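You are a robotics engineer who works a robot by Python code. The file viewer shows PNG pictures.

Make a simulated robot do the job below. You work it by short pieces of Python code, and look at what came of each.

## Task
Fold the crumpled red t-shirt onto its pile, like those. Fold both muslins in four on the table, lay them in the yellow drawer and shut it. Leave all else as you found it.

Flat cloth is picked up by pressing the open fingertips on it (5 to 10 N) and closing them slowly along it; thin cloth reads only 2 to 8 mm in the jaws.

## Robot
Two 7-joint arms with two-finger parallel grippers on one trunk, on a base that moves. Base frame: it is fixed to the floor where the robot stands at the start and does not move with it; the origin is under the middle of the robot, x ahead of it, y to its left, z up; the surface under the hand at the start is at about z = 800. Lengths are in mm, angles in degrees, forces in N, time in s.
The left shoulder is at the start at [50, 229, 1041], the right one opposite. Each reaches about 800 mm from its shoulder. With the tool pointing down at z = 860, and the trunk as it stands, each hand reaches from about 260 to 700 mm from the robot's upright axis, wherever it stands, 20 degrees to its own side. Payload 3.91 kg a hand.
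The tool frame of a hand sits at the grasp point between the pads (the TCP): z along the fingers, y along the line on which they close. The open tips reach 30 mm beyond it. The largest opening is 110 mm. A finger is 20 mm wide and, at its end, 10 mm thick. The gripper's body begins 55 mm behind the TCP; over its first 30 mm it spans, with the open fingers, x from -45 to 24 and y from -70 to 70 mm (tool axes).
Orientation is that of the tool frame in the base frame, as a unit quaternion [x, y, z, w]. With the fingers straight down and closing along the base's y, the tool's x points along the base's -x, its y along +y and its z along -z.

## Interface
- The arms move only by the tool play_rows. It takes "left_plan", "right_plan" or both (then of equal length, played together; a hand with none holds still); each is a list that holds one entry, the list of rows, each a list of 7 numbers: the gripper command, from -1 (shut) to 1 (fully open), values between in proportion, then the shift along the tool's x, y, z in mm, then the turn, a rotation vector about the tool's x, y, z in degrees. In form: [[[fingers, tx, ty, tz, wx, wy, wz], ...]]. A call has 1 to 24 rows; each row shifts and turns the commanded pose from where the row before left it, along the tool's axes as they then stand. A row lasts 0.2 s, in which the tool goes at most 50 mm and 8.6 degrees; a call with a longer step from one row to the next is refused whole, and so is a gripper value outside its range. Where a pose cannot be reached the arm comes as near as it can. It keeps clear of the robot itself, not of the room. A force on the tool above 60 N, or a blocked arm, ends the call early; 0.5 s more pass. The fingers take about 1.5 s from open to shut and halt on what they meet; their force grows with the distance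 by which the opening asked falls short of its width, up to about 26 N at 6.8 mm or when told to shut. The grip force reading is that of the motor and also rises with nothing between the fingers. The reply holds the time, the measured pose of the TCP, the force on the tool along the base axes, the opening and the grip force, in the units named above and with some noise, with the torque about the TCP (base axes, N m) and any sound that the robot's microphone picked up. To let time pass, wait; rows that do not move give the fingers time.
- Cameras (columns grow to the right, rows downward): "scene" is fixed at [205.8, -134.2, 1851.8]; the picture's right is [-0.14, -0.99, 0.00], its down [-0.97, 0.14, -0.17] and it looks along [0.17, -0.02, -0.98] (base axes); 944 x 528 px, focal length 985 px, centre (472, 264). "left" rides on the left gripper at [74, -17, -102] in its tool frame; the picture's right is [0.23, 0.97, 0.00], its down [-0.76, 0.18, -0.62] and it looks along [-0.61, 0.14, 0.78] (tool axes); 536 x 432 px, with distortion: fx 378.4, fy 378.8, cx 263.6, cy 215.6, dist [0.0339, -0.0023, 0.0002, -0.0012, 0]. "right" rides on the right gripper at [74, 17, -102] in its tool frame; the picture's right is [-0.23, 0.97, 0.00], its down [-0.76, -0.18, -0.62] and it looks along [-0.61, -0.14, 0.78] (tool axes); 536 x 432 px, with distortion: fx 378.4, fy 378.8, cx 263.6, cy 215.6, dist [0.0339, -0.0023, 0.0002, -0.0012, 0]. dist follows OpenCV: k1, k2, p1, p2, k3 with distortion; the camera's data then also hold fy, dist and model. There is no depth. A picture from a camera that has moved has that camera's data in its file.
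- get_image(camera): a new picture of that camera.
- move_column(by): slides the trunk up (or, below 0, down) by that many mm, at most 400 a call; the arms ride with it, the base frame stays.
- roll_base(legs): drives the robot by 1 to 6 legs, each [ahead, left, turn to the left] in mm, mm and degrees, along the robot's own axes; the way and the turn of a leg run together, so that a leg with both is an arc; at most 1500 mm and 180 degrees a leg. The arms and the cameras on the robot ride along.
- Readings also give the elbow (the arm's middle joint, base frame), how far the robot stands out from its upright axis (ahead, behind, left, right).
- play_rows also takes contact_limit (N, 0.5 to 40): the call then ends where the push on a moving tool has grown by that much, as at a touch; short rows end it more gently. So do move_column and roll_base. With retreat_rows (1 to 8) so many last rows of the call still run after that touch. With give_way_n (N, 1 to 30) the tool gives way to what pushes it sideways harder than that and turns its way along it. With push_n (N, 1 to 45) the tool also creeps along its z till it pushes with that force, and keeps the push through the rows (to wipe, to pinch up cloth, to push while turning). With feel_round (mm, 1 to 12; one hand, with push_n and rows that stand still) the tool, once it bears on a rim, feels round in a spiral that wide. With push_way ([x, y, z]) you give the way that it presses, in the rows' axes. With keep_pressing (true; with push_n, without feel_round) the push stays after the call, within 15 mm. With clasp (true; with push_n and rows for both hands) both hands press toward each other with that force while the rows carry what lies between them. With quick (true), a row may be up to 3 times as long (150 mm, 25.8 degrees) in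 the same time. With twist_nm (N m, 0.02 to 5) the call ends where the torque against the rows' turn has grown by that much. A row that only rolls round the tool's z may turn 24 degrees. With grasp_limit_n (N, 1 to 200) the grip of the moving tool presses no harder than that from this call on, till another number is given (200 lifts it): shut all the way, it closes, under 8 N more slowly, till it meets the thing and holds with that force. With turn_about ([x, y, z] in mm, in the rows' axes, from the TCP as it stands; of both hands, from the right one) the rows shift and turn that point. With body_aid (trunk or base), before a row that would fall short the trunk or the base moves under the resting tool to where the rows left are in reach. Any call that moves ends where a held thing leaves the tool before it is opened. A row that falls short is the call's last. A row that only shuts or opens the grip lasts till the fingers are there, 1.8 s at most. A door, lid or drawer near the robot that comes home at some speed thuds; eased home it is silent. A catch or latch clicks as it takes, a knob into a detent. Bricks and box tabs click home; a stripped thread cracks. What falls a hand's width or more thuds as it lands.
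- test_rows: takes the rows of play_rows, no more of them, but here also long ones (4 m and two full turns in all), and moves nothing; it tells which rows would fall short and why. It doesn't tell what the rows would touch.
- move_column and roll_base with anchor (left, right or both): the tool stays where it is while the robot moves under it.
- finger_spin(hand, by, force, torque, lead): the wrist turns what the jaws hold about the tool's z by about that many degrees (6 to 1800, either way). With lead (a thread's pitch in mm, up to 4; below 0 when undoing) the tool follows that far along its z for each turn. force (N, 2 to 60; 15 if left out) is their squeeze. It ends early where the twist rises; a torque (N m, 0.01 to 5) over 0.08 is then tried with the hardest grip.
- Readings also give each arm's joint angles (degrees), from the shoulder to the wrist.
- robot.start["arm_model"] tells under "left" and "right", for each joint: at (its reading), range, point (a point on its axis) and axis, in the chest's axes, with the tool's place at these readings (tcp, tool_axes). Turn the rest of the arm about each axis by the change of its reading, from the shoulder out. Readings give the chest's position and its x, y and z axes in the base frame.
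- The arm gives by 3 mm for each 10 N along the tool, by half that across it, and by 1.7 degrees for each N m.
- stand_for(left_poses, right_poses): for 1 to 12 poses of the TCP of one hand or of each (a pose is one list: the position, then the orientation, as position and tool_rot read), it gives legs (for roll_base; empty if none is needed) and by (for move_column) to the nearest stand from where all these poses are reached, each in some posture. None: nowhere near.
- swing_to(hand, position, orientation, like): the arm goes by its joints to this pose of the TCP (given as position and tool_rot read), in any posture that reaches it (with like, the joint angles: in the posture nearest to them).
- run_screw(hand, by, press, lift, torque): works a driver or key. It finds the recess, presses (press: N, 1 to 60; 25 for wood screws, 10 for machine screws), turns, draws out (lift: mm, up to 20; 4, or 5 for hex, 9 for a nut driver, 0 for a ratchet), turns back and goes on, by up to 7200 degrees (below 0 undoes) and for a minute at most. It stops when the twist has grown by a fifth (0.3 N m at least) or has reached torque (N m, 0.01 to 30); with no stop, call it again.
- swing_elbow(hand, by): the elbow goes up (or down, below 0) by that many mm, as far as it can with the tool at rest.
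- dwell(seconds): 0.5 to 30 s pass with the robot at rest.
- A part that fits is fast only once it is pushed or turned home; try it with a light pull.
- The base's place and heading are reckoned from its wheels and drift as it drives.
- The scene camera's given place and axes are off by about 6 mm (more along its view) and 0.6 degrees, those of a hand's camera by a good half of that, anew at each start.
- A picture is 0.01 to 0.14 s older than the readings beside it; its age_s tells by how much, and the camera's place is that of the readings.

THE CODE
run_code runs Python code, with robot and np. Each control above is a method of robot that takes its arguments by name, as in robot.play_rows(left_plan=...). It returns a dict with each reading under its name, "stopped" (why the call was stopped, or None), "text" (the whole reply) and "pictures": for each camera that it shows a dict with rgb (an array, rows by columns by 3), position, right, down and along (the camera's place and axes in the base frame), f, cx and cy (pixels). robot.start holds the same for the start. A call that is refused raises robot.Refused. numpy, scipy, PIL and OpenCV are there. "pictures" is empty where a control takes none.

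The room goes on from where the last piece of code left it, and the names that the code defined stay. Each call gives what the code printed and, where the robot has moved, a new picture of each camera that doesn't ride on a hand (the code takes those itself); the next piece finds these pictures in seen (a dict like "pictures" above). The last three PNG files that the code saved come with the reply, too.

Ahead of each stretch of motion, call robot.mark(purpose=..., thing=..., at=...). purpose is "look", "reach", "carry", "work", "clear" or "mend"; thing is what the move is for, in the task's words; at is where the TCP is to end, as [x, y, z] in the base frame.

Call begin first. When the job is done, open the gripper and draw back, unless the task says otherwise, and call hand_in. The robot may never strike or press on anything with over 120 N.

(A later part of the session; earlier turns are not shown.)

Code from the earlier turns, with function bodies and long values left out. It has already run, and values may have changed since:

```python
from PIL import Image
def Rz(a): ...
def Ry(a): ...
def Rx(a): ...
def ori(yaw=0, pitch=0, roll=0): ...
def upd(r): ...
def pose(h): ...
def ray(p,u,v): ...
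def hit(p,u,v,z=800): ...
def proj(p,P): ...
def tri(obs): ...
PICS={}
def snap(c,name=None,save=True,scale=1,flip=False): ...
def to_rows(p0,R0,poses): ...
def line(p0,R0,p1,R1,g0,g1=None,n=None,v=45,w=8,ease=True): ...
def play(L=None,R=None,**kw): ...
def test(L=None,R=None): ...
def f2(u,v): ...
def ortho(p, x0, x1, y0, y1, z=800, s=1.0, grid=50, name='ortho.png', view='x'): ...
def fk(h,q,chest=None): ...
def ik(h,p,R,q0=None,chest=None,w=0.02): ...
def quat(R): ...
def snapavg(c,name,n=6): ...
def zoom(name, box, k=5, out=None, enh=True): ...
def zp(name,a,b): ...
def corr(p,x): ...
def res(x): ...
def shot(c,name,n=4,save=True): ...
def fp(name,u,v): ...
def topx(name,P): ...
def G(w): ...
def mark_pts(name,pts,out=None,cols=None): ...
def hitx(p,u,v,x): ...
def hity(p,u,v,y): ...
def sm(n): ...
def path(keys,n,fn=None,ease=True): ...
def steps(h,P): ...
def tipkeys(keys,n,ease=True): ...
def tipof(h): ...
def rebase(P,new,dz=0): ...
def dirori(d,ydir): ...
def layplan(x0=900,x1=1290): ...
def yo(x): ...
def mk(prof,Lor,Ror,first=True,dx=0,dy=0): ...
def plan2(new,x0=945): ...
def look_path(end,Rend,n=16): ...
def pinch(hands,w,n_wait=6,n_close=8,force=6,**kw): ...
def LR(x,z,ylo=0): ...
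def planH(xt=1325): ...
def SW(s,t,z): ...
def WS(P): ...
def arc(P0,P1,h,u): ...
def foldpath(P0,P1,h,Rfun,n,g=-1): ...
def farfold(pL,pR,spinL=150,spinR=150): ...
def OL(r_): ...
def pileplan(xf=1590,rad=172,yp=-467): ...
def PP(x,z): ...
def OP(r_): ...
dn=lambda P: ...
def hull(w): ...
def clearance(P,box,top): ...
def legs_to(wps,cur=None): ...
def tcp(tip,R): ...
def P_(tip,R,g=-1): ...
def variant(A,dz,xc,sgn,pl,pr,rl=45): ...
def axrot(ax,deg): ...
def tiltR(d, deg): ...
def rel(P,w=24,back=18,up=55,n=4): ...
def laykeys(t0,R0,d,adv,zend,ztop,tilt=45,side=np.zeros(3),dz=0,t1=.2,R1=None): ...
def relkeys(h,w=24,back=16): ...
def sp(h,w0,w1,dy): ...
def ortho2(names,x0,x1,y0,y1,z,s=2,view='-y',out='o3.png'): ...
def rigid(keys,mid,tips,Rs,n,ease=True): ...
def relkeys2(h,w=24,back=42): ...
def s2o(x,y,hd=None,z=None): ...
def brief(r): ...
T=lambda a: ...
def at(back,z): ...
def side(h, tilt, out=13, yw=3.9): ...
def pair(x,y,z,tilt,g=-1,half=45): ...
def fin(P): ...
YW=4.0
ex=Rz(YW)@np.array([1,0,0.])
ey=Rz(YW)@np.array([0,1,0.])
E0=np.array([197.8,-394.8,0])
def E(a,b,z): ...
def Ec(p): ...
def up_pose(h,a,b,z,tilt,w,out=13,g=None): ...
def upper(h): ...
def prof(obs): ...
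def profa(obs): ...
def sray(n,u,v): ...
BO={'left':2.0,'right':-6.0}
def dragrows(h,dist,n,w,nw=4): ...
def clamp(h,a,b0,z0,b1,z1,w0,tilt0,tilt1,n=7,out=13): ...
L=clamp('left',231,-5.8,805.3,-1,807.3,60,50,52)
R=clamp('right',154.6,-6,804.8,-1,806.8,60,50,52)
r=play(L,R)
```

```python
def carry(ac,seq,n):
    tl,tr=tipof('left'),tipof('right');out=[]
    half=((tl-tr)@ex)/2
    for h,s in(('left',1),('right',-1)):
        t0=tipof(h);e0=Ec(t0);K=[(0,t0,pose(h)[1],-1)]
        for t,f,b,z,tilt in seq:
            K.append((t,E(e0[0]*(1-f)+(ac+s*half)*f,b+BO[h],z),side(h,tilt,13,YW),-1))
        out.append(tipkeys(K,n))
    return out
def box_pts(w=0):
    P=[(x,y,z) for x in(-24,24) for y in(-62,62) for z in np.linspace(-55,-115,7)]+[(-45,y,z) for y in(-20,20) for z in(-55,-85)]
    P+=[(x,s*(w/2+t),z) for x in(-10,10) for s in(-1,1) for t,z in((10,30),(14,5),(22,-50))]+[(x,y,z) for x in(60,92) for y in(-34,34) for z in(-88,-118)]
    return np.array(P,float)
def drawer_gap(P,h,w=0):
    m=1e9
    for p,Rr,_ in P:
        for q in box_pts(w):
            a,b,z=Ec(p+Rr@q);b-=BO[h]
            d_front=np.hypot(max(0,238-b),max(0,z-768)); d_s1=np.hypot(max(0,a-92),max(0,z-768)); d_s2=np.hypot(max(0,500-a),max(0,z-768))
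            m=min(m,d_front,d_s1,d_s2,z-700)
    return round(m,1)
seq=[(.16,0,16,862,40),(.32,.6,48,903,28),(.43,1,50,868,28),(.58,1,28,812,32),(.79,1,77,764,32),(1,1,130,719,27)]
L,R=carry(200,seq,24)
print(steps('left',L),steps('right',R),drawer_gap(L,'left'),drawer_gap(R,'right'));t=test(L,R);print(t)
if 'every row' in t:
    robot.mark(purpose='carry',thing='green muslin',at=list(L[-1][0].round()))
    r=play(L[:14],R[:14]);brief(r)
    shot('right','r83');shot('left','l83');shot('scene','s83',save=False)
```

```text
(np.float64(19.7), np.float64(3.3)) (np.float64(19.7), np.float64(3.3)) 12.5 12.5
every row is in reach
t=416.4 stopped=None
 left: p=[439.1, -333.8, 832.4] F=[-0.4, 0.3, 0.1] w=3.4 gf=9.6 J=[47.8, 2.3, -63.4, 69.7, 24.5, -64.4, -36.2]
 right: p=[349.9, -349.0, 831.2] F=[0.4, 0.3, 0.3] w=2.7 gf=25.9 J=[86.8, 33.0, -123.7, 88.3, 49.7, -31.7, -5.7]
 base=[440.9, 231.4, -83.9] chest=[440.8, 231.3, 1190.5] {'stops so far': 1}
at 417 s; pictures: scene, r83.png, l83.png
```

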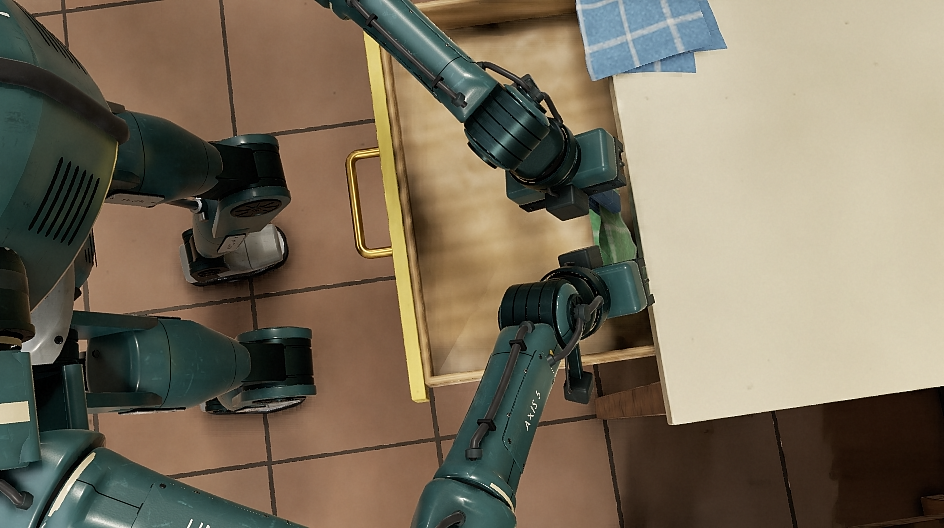

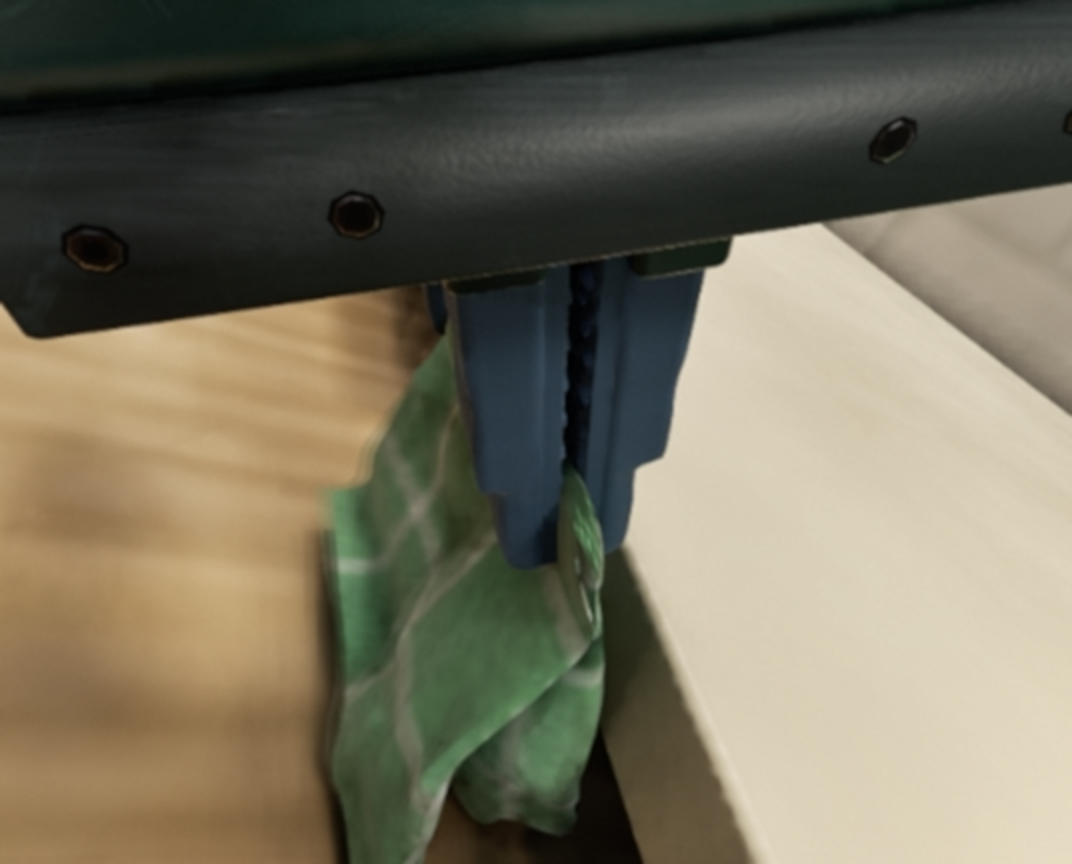

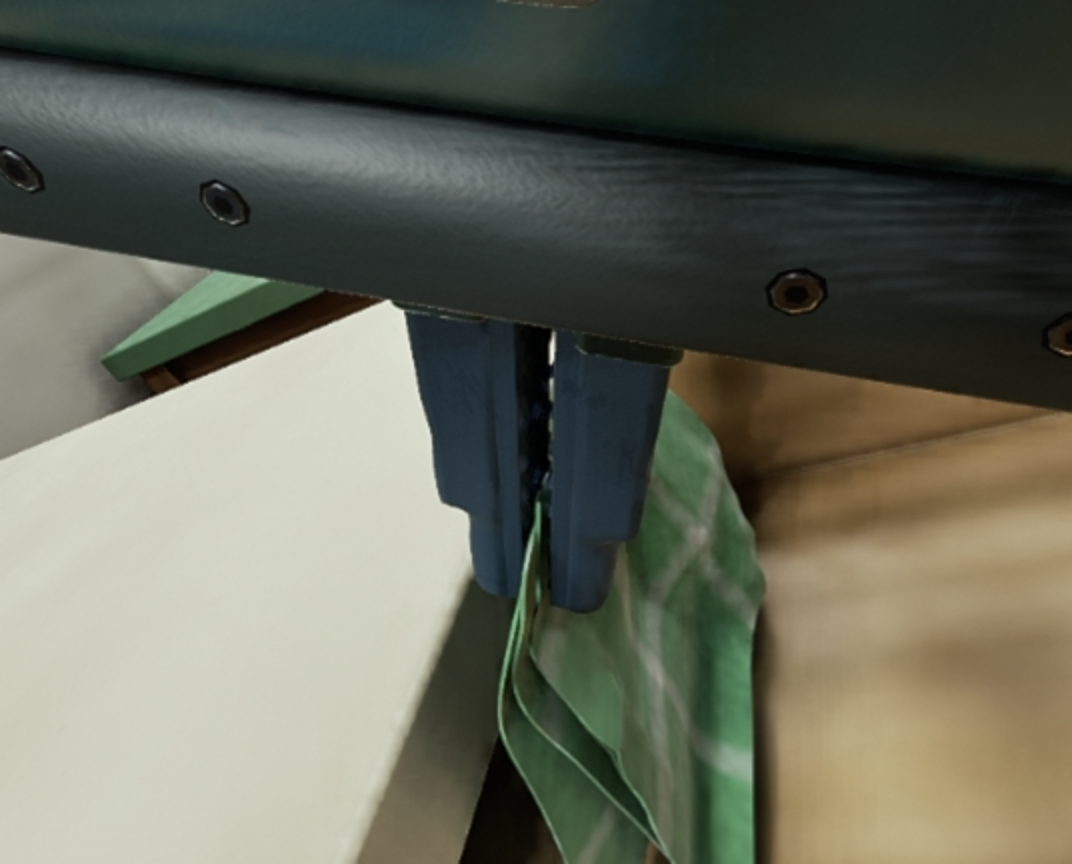

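```python
print(Ec(tipof('left')).round(),Ec(tipof('right')).round())
for z in(700,706):
    print(z,[Ec(hit(*fp(n,u,v),z)).round().tolist() for n,u,v in[('r83',330,490),('r83',340,690),('r83',348,860),('l83',765,590),('l83',752,760),('l83',752,860)]])
for a,b in [((418,510),(662,690)),((403,640),(697,535)),((335,565),(752,772)),((343,700),(757,625))]:
    q=tri([fp('r83',*a),fp('l83',*b)]);print(a,b,Ec(q[0]).round(),round(q[1][0],1))
```

```text
[238.  29. 807.] [162.  20. 806.]
700 [[282.0, 28.0, 700.0], [194.0, 26.0, 700.0], [147.0, 24.0, 700.0], [154.0, 35.0, 700.0], [216.0, 31.0, 700.0], [243.0, 32.0, 700.0]]
706 [[274.0, 30.0, 706.0], [190.0, 28.0, 706.0], [144.0, 27.0, 706.0], [160.0, 37.0, 706.0], [220.0, 33.0, 706.0], [246.0, 34.0, 706.0]]
(418, 510) (662, 690) [224.  21. 747.] 3.2
(403, 640) (697, 535) [174.  29. 749.] 1.4
(335, 565) (752, 772) [228.  34. 715.] 2.0
(343, 700) (757, 625) [180.  34. 714.] 3.3
at 417 s; pictures: none, as the robot has not moved
```

```python
seq=[(.28,1,59,793,33),(.64,1,96,757,31),(1,1,132,719,27)]
L,R=carry(200,seq,11)
print(steps('left',L),steps('right',R),drawer_gap(L,'left'),drawer_gap(R,'right'));t=test(L,R);print(t)
if 'every row' in t:
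    r=play(L,R);brief(r)
    shot('right','r84');shot('left','l84');shot('scene','s84',save=False)
```

```text
(np.float64(15.6), np.float64(1.2)) (np.float64(15.6), np.float64(1.2)) 10.8 10.8
every row is in reach
t=419.4 stopped=None
 left: p=[432.8, -231.0, 743.6] F=[-0.4, 0.2, 0.2] w=3.4 gf=9.0 J=[34.0, 7.0, -69.1, 79.7, 15.4, -63.4, -27.6]
 right: p=[343.2, -244.5, 744.5] F=[0.3, 0.3, 0.2] w=2.7 gf=26.0 J=[71.7, 37.3, -121.1, 97.3, 27.2, -37.2, 9.9]
 base=[440.9, 231.4, -83.9] chest=[440.8, 231.1, 1190.9] {'stops so far': 1}
at 419 s; pictures: scene, r84.png, l84.png
```

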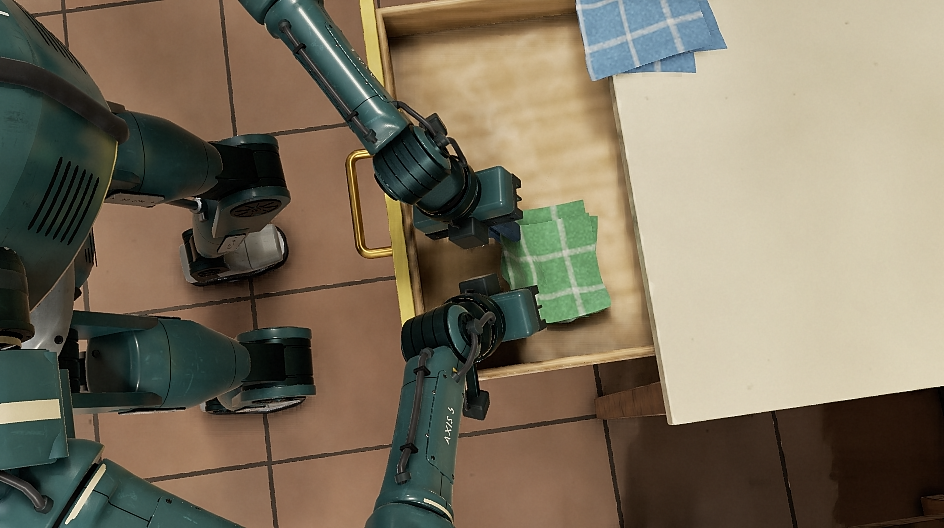

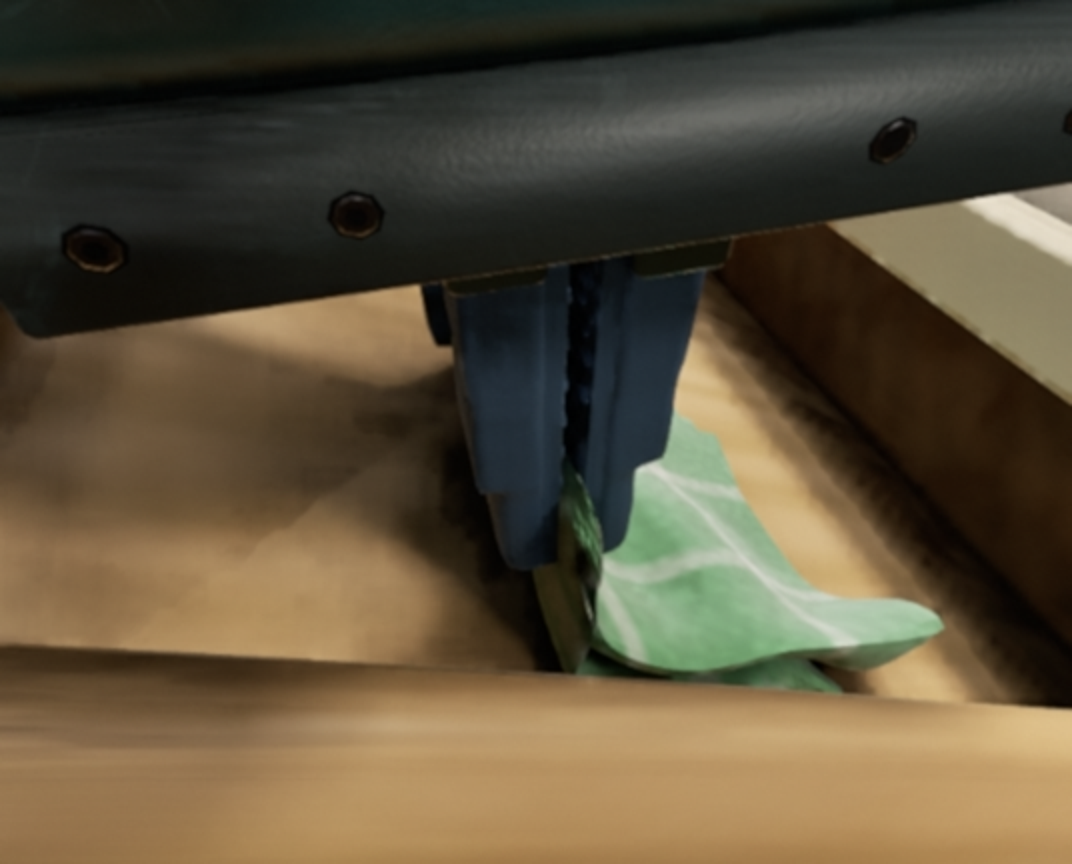

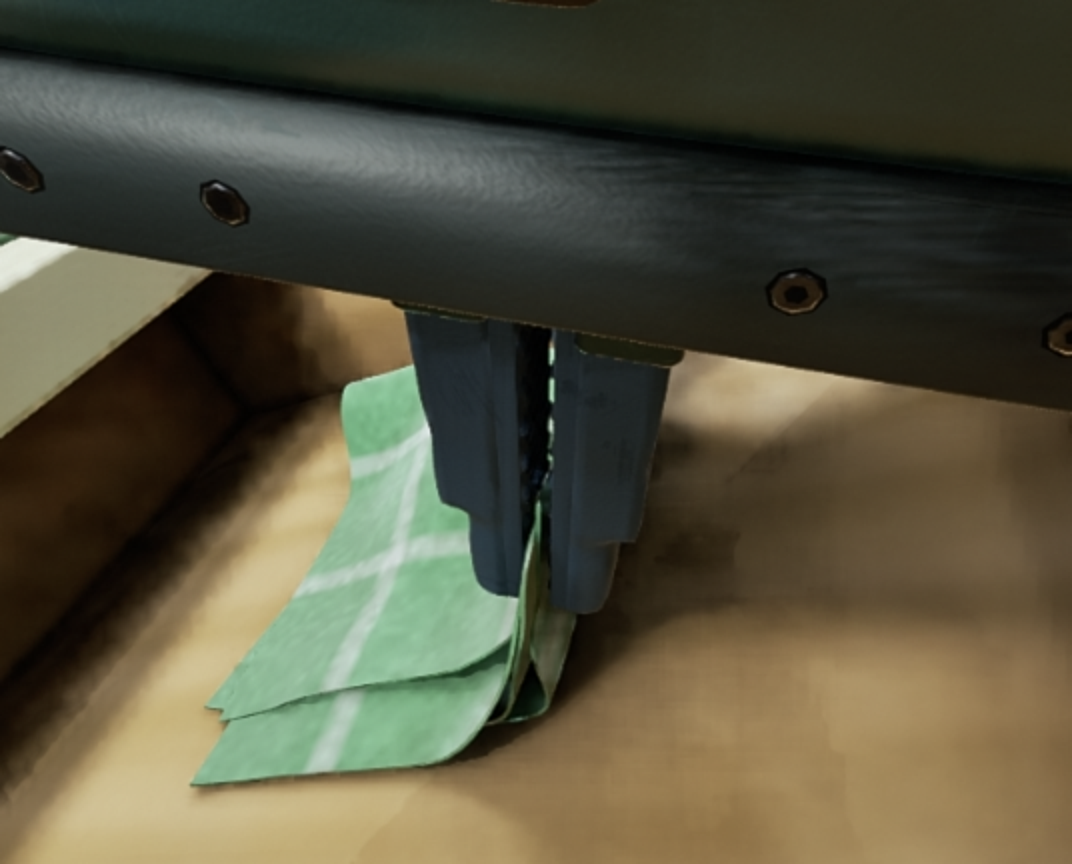

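```python
OUT={'left':8,'right':18};Ls=[]
for h,a1 in(('left',476),('right',400)):
    t0=tipof(h);e0=Ec(t0);R0=pose(h)[1];a=e0[0]
    K=[(0,t0,R0,G(26)),(.09,E(a,134+BO[h],731),R0,G(30)),(.19,E(a,151+BO[h],749),R0,G(30)),(.33,E(a+8,160+BO[h],790),side(h,30,13,YW),G(36)),
       (.72,E(a1-45,105+BO[h],825),side(h,46,OUT[h],YW),G(58)),(1,*up_pose(h,a1,BO[h]+32,832,52,64,OUT[h]))]
    Ls.append([(*pose(h),G(22))]+tipkeys(K,21))
L,R=Ls
print(steps('left',L),steps('right',R),drawer_gap(L[:9],'left',30),drawer_gap(R[:9],'right',30),drawer_gap(L[9:],'left',64),drawer_gap(R[9:],'right',64));t=test(L,R);print(t)
if 'every row' in t:
    robot.mark(purpose='clear',thing='green muslin',at=list(L[7][0].round()))
    r=play(L[:8],R[:8])
    robot.mark(purpose='reach',thing='blue muslin',at=list(L[-1][0].round()))
    r=play(L[8:],R[8:]);brief(r)
    shot('right','r85');shot('left','l85');shot('scene','s85',save=False)
    Image.fromarray(PICS['s85']['rgb']).crop((440,160,680,380)).resize((960,880),Image.BICUBIC).save('z.png')
```

```text
(np.float64(33.2), np.float64(2.2)) (np.float64(33.4), np.float64(2.2)) 4.2 5.1 14.9 43.2
every row is in reach
t=425.2 stopped=None
 left: p=[671.5, -284.7, 825.0] F=[-0.5, 0.1, 0.0] w=63.0 gf=0.0 J=[32.1, 41.8, -60.7, 100.0, 6.5, -45.6, -27.1]
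 right: p=[582.6, -299.6, 824.4] F=[0.3, 0.3, 0.5] w=63.2 gf=0.1 J=[68.2, 3.8, -110.6, 76.5, 8.9, -52.7, 19.8]
 base=[440.9, 231.4, -83.9] chest=[440.8, 231.1, 1190.4] {'stops so far': 1}
at 425 s; pictures: scene, r85.png, l85.png, z.png
```

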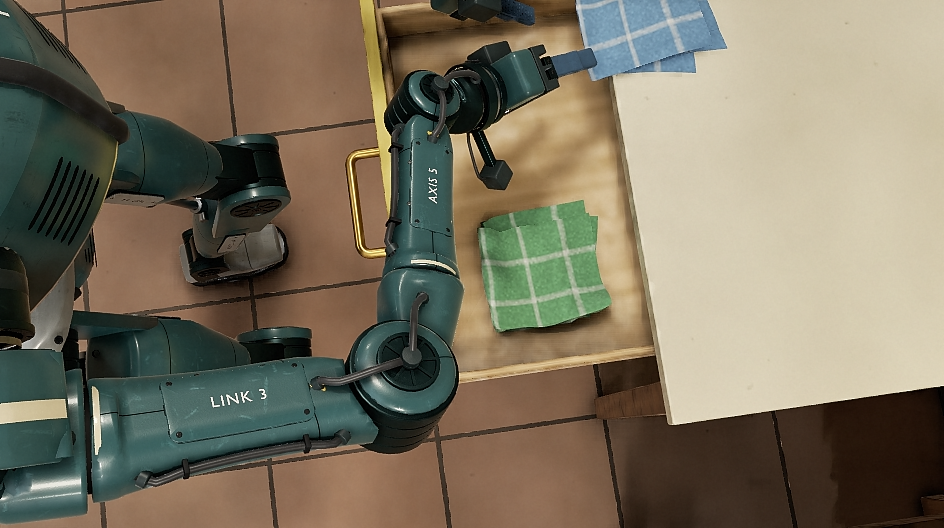

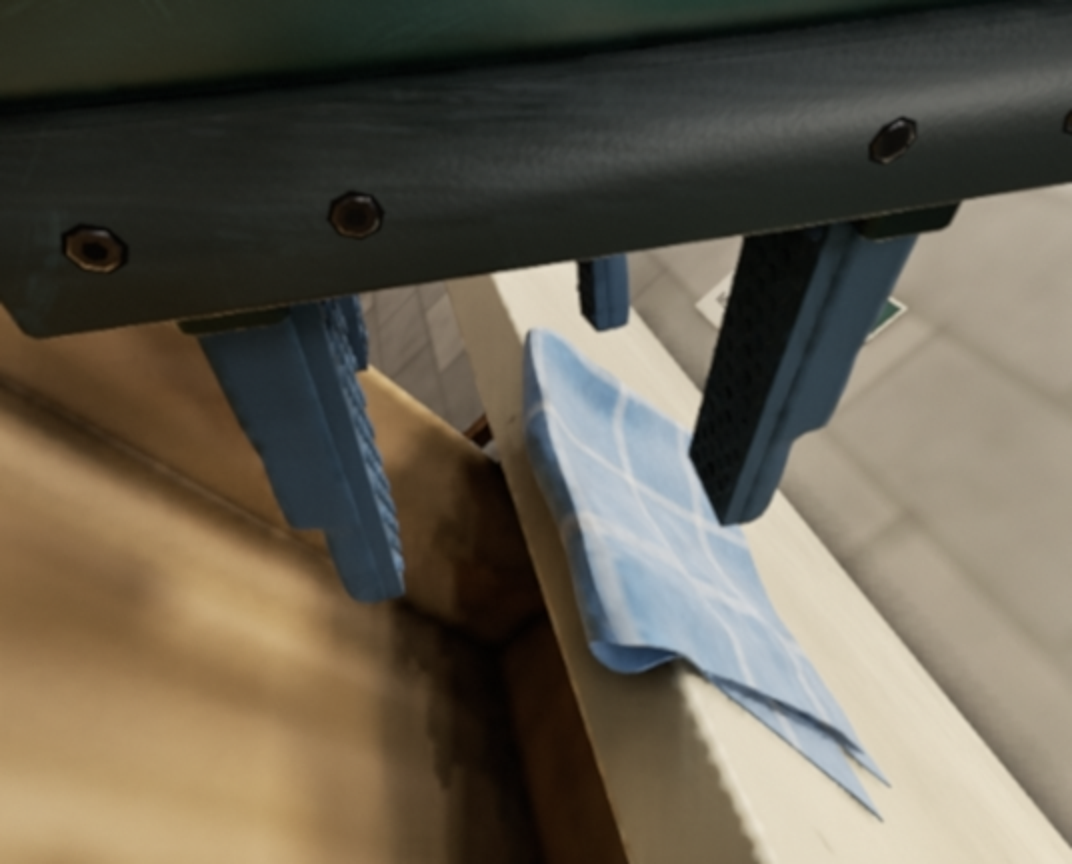

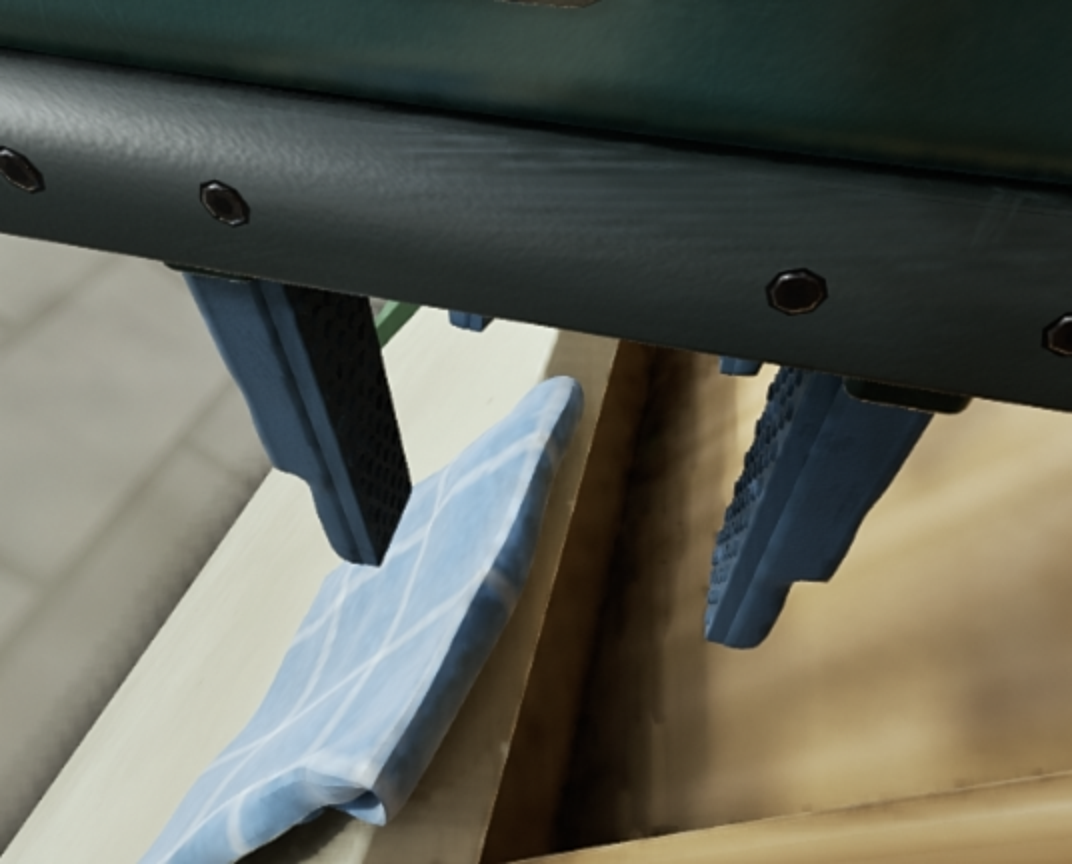

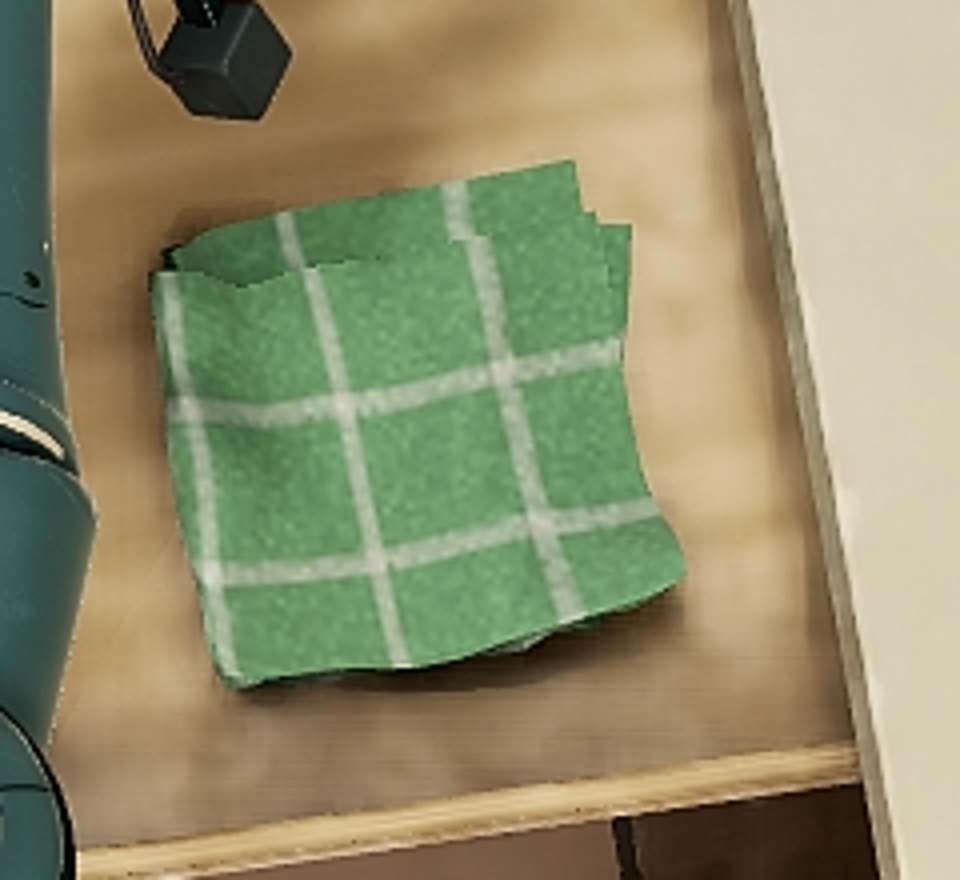

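```python
print('top edge L',[Ec(hit(*fp('l85',u,v),799)).round(1).tolist() for u,v in[(558,335),(545,370),(378,830),(364,860)]],'R',[Ec(hit(*fp('r85',u,v),799)).round(1).tolist() for u,v in[(493,275),(520,335),(682,680),(760,860)]])
print('low edge L',[Ec(hit(*fp('l85',u,v),772)).round(1).tolist() for u,v in[(618,342),(482,860)]],'R',[Ec(hit(*fp('r85',u,v),770)).round(1).tolist() for u,v in[(497,462),(628,860)]])
print('wall',profa([ray(*fp('l85',520,860)),ray(*fp('l85',1065,772)),ray(*fp('r85',372,368)),ray(*fp('r85',490,457))]))
for a,b in [((612,645),(567,383)),((537,333),(378,775)),((548,408),(475,598)),((578,522),(503,568)),((600,515),(465,590)),((560,410),(392,745)),((622,395),(250,745))]:
    q=tri([fp('r85',*a),fp('l85',*b)]);print(a,b,Ec(q[0]).round(),round(q[1][0],1))
print(upper('left'),upper('right'))
```

```text
top edge L [[342.6, 2.3, 799.0], [363.9, 2.3, 799.0], [517.7, 3.9, 799.0], [523.1, 2.6, 799.0]] R [[624.1, 1.2, 799.0], [559.9, 0.5, 799.0], [388.2, -5.3, 799.0], [347.4, -3.4, 799.0]]
low edge L [[315.9, 0.5, 772.0], [512.4, 1.4, 772.0]] R [[504.2, -2.4, 770.0], [363.5, -8.4, 770.0]]
wall (array([511.6, 767. ]), array([ 0.3, -0.3,  0.1, -0.1]))
(612, 645) (567, 383) [386.  21. 798.] 0.4
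(537, 333) (378, 775) [515.  20. 811.] 1.1
(548, 408) (475, 598) [472.  21. 805.] 0.8
(578, 522) (503, 568) [445.   2. 791.] 1.3
(600, 515) (465, 590) [452.  -7. 795.] 0.9
(560, 410) (392, 745) [500.  -1. 801.] 0.1
(622, 395) (250, 745) [507. -19. 821.] 3.0
[475.9  34.  831.4] [399.7  26.2 831.9]
at 425 s; pictures: none, as the robot has not moved
```

```python
BO={'left':2.5,'right':-4.5};AA={'left':480,'right':407};Ls=[]
for h in('left','right'):
    a=AA[h];o=OUT[h]
    K=[(0,tipof(h),pose(h)[1],G(64)),(.4,*up_pose(h,a,BO[h]+8,822,52,64,o)),(.78,*up_pose(h,a,BO[h]-13,816,52,64,o)),(1,*up_pose(h,a,BO[h]-15,806,52,64,o))]
    Ls.append(tipkeys(K,6))
L,R=Ls
def wall_gap(P,h,w):
    return round(min(np.hypot(max(0,511-Ec(p+Rr@q)[0]),max(0,(p+Rr@q)[2]-768)) for p,Rr,_ in P for q in box_pts(w)),1)
print(wall_gap(L,'left',64));t=test(L,R);print(t)
if 'every row' in t:
    robot.mark(purpose='reach',thing='blue muslin',at=list(L[-1][0].round()))
    r=play(L,R);print(upper('left'),upper('right'),r['left_wrist_force'],r['right_wrist_force'])
    robot.mark(purpose='work',thing='blue muslin',at=list((L[-1][0]+ey*12).round()))
    r=upd(robot.play_rows(left_plan=[dragrows('left',16,4,64)],right_plan=[dragrows('right',16,4,64)],push_n=3));brief(r);print(upper('left'),upper('right'))
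    shot('right','r86');shot('left','l86');shot('scene','s86',save=False)
```

```text
13.7
every row is in reach
[479.9 -13.1 806.1] [407.3 -19.1 806. ] [-0.5, 0.2, -0.1] [0.2, 0.2, 0.5]
t=428.9 stopped=None
 left: p=[676.1, -319.5, 796.7] F=[0.0, -0.1, 1.5] w=63.0 gf=0.5 J=[34.2, 36.4, -61.1, 87.7, 6.4, -39.0, -28.9]
 right: p=[594.9, -336.1, 796.8] F=[-1.0, -1.3, 7.2] w=64.5 gf=3.0 J=[65.3, -2.0, -110.9, 60.0, 9.0, -42.8, 18.8]
 base=[440.9, 231.4, -83.9] chest=[440.7, 231.5, 1189.6] {'stops so far': 1}
[478.3  -1.  803.5] [409.2 -11.5 804.9]
at 429 s; pictures: scene, r86.png, l86.png
```

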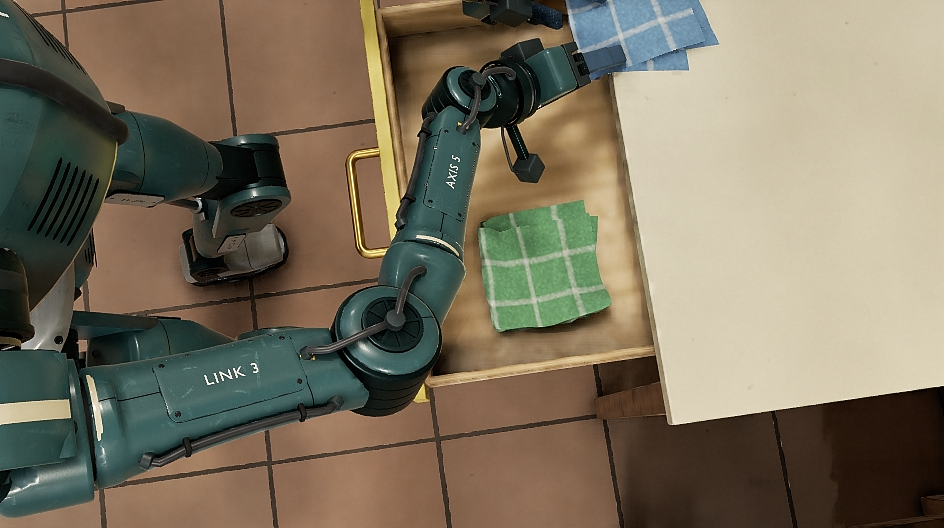

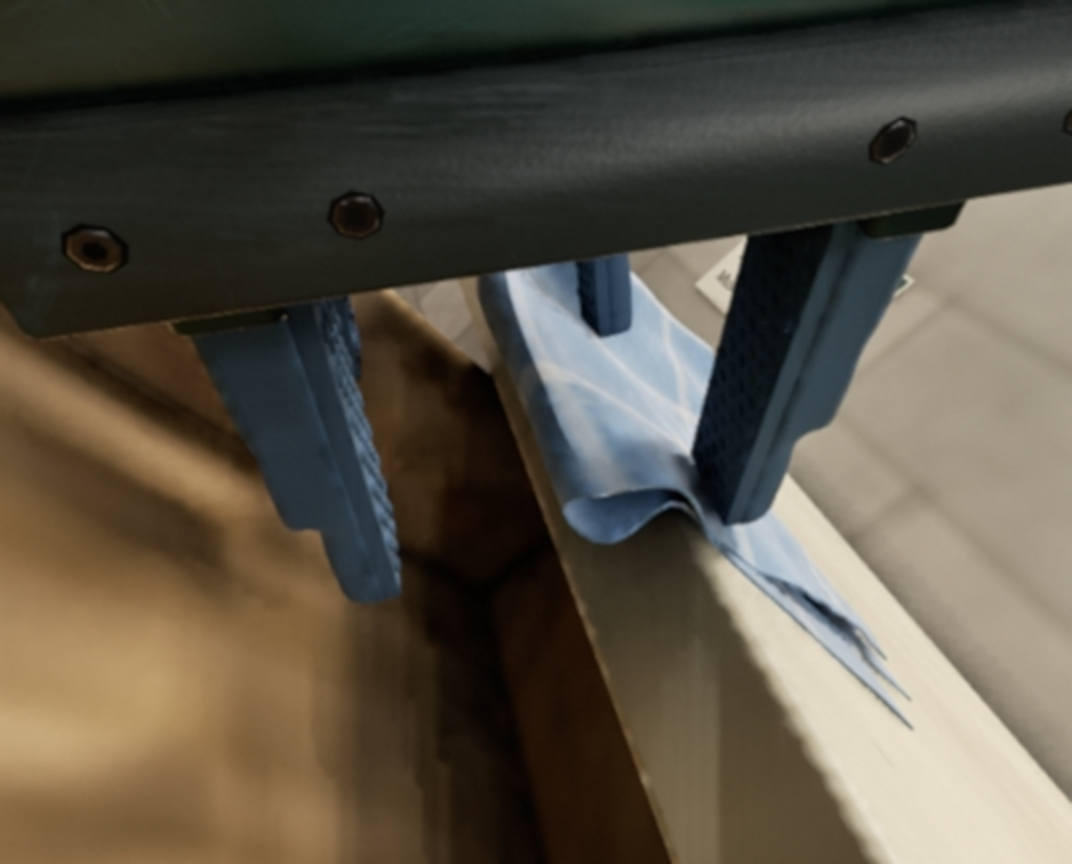

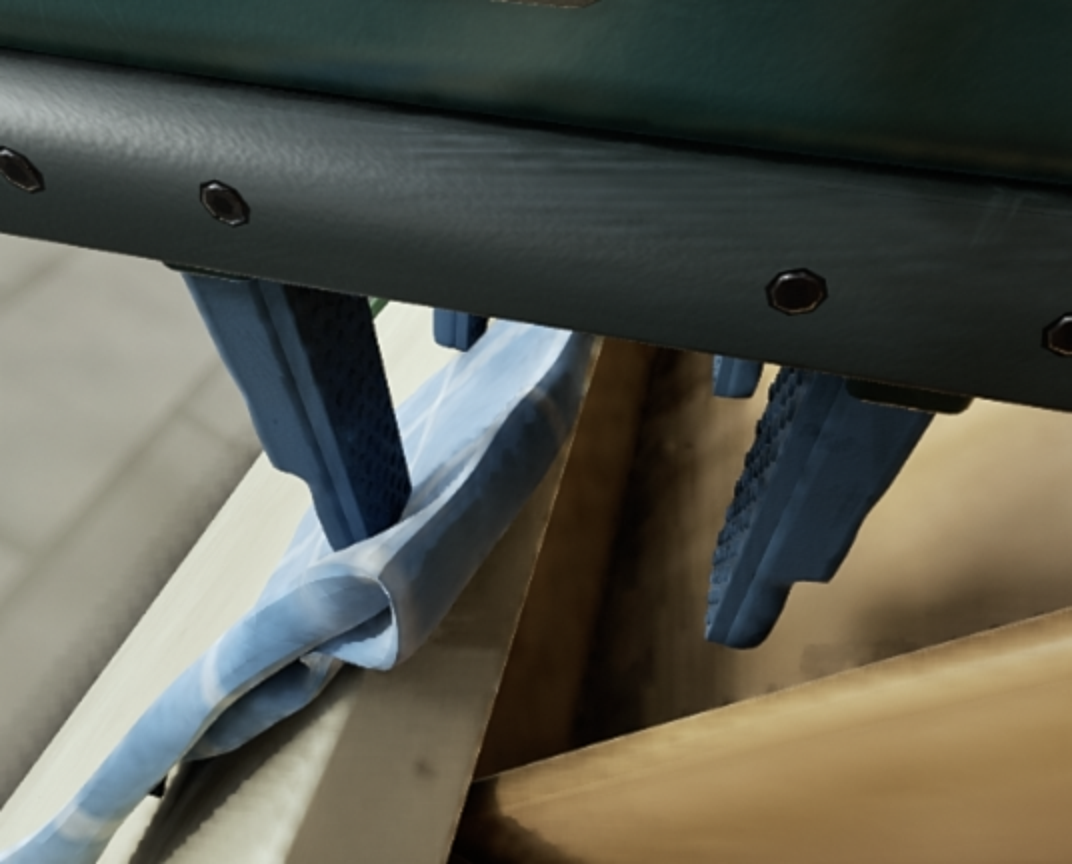

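```python
L=clamp('left',478.5,-3.5,803.5,1.5,807.5,64,52,56,out=OUT['left']);R=clamp('right',409,-7,804.9,1.5,807.5,64,52,56,out=OUT['right'])
print(steps('left',L),steps('right',R),test(L,R),wall_gap(L[:3],'left',56),wall_gap(L[3:],'left',30))
robot.mark(purpose='reach',thing='blue muslin',at=list(L[-1][0].round()))
r=play(L,R);brief(r);print(upper('left'),upper('right'))
shot('right','r87');shot('left','l87');shot('scene','s87',save=False)
```

```text
(np.float64(5.0), np.float64(0.6)) (np.float64(4.7), np.float64(0.6)) every row is in reach 15.2 23.5
t=430.9 stopped=None
 left: p=[677.4, -328.3, 821.4] F=[-1.0, 6.3, -1.3] w=4.2 gf=25.8 J=[34.9, 37.0, -59.8, 89.5, 4.9, -38.9, -28.6]
 right: p=[596.3, -343.0, 821.9] F=[-0.9, 3.1, 6.5] w=3.6 gf=25.6 J=[67.0, -0.7, -109.9, 63.0, 6.2, -44.7, 19.1]
 base=[440.9, 231.5, -83.9] chest=[440.6, 232.5, 1189.4] {'left_mean force': [-0.65, 5.47, -1.28], 'right_mean force': [-0.82, 2.52, 5.34], 'stops so far': 1}
[478.7   7.2 806.4] [410.6  -0.7 807.4]
at 431 s; pictures: scene, r87.png, l87.png
```

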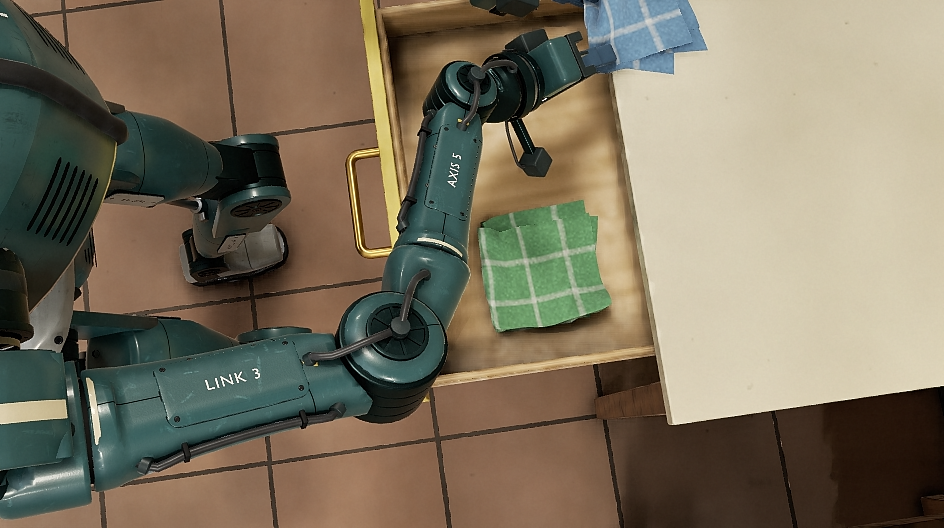

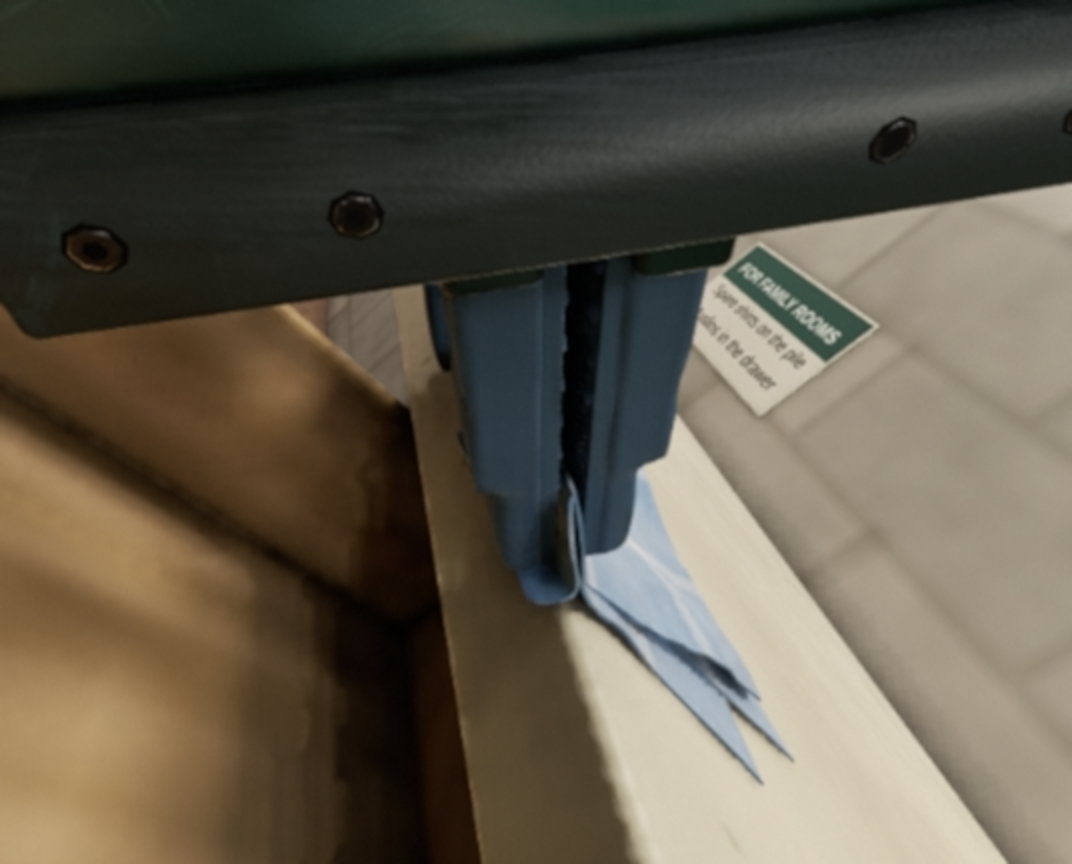

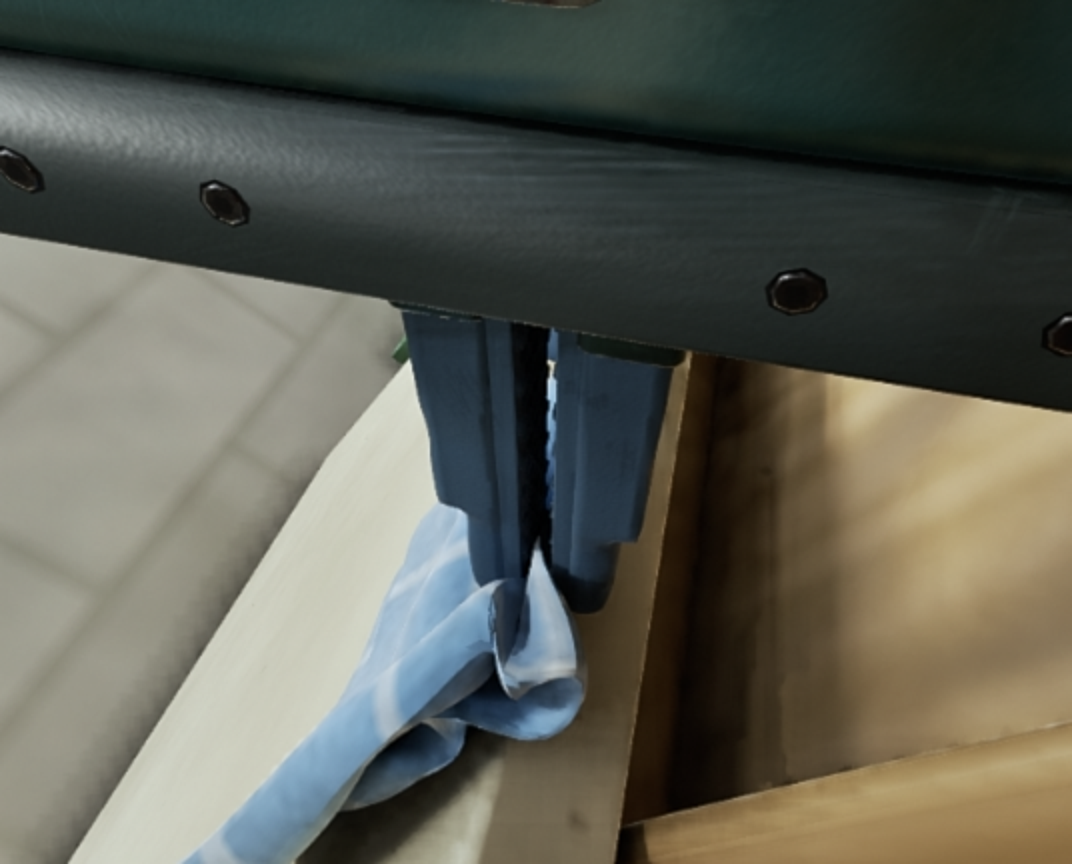

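```python
def carry(ac,seq,n):
    tl,tr=tipof('left'),tipof('right');out=[]
    half=((tl-tr)@ex)/2
    for h,s in(('left',1),('right',-1)):
        t0=tipof(h);e0=Ec(t0);K=[(0,t0,pose(h)[1],-1)]
        for t,f,b,z,tilt in seq:
            K.append((t,E(e0[0]*(1-f)+(ac+s*half)*f,b+BO[h],z),side(h,tilt,OUT[h],YW),-1))
        out.append(tipkeys(K,n))
    return out
seq=[(.12,0,10,818,54),(.5,.2,20,868,40),(1,1,52,905,28)]
L,R=carry(392,seq,9)
t=test(L,R);print(t,steps('left',L))
if 'every row' in t:
    robot.mark(purpose='carry',thing='blue muslin',at=list(E(427,135,745).round()))
    r=play(L,R);brief(r)
    shot('right','r88');shot('left','l88');shot('scene','s88',save=False)
```

```text
every row is in reach (np.float64(21.2), np.float64(5.0))
t=433.2 stopped=None
 left: p=[622.3, -299.6, 931.7] F=[-0.2, 0.3, -0.2] w=2.5 gf=26.5 J=[55.5, 33.5, -61.1, 99.1, 45.2, -78.0, -38.6]
 right: p=[541.0, -311.0, 927.7] F=[0.6, 0.0, 0.2] w=3.4 gf=26.0 J=[85.6, 13.8, -102.8, 84.7, 61.6, -52.4, -9.2]
 base=[440.9, 231.4, -83.9] chest=[441.0, 231.1, 1190.9] {'stops so far': 1}
at 434 s; pictures: scene, r88.png, l88.png
```

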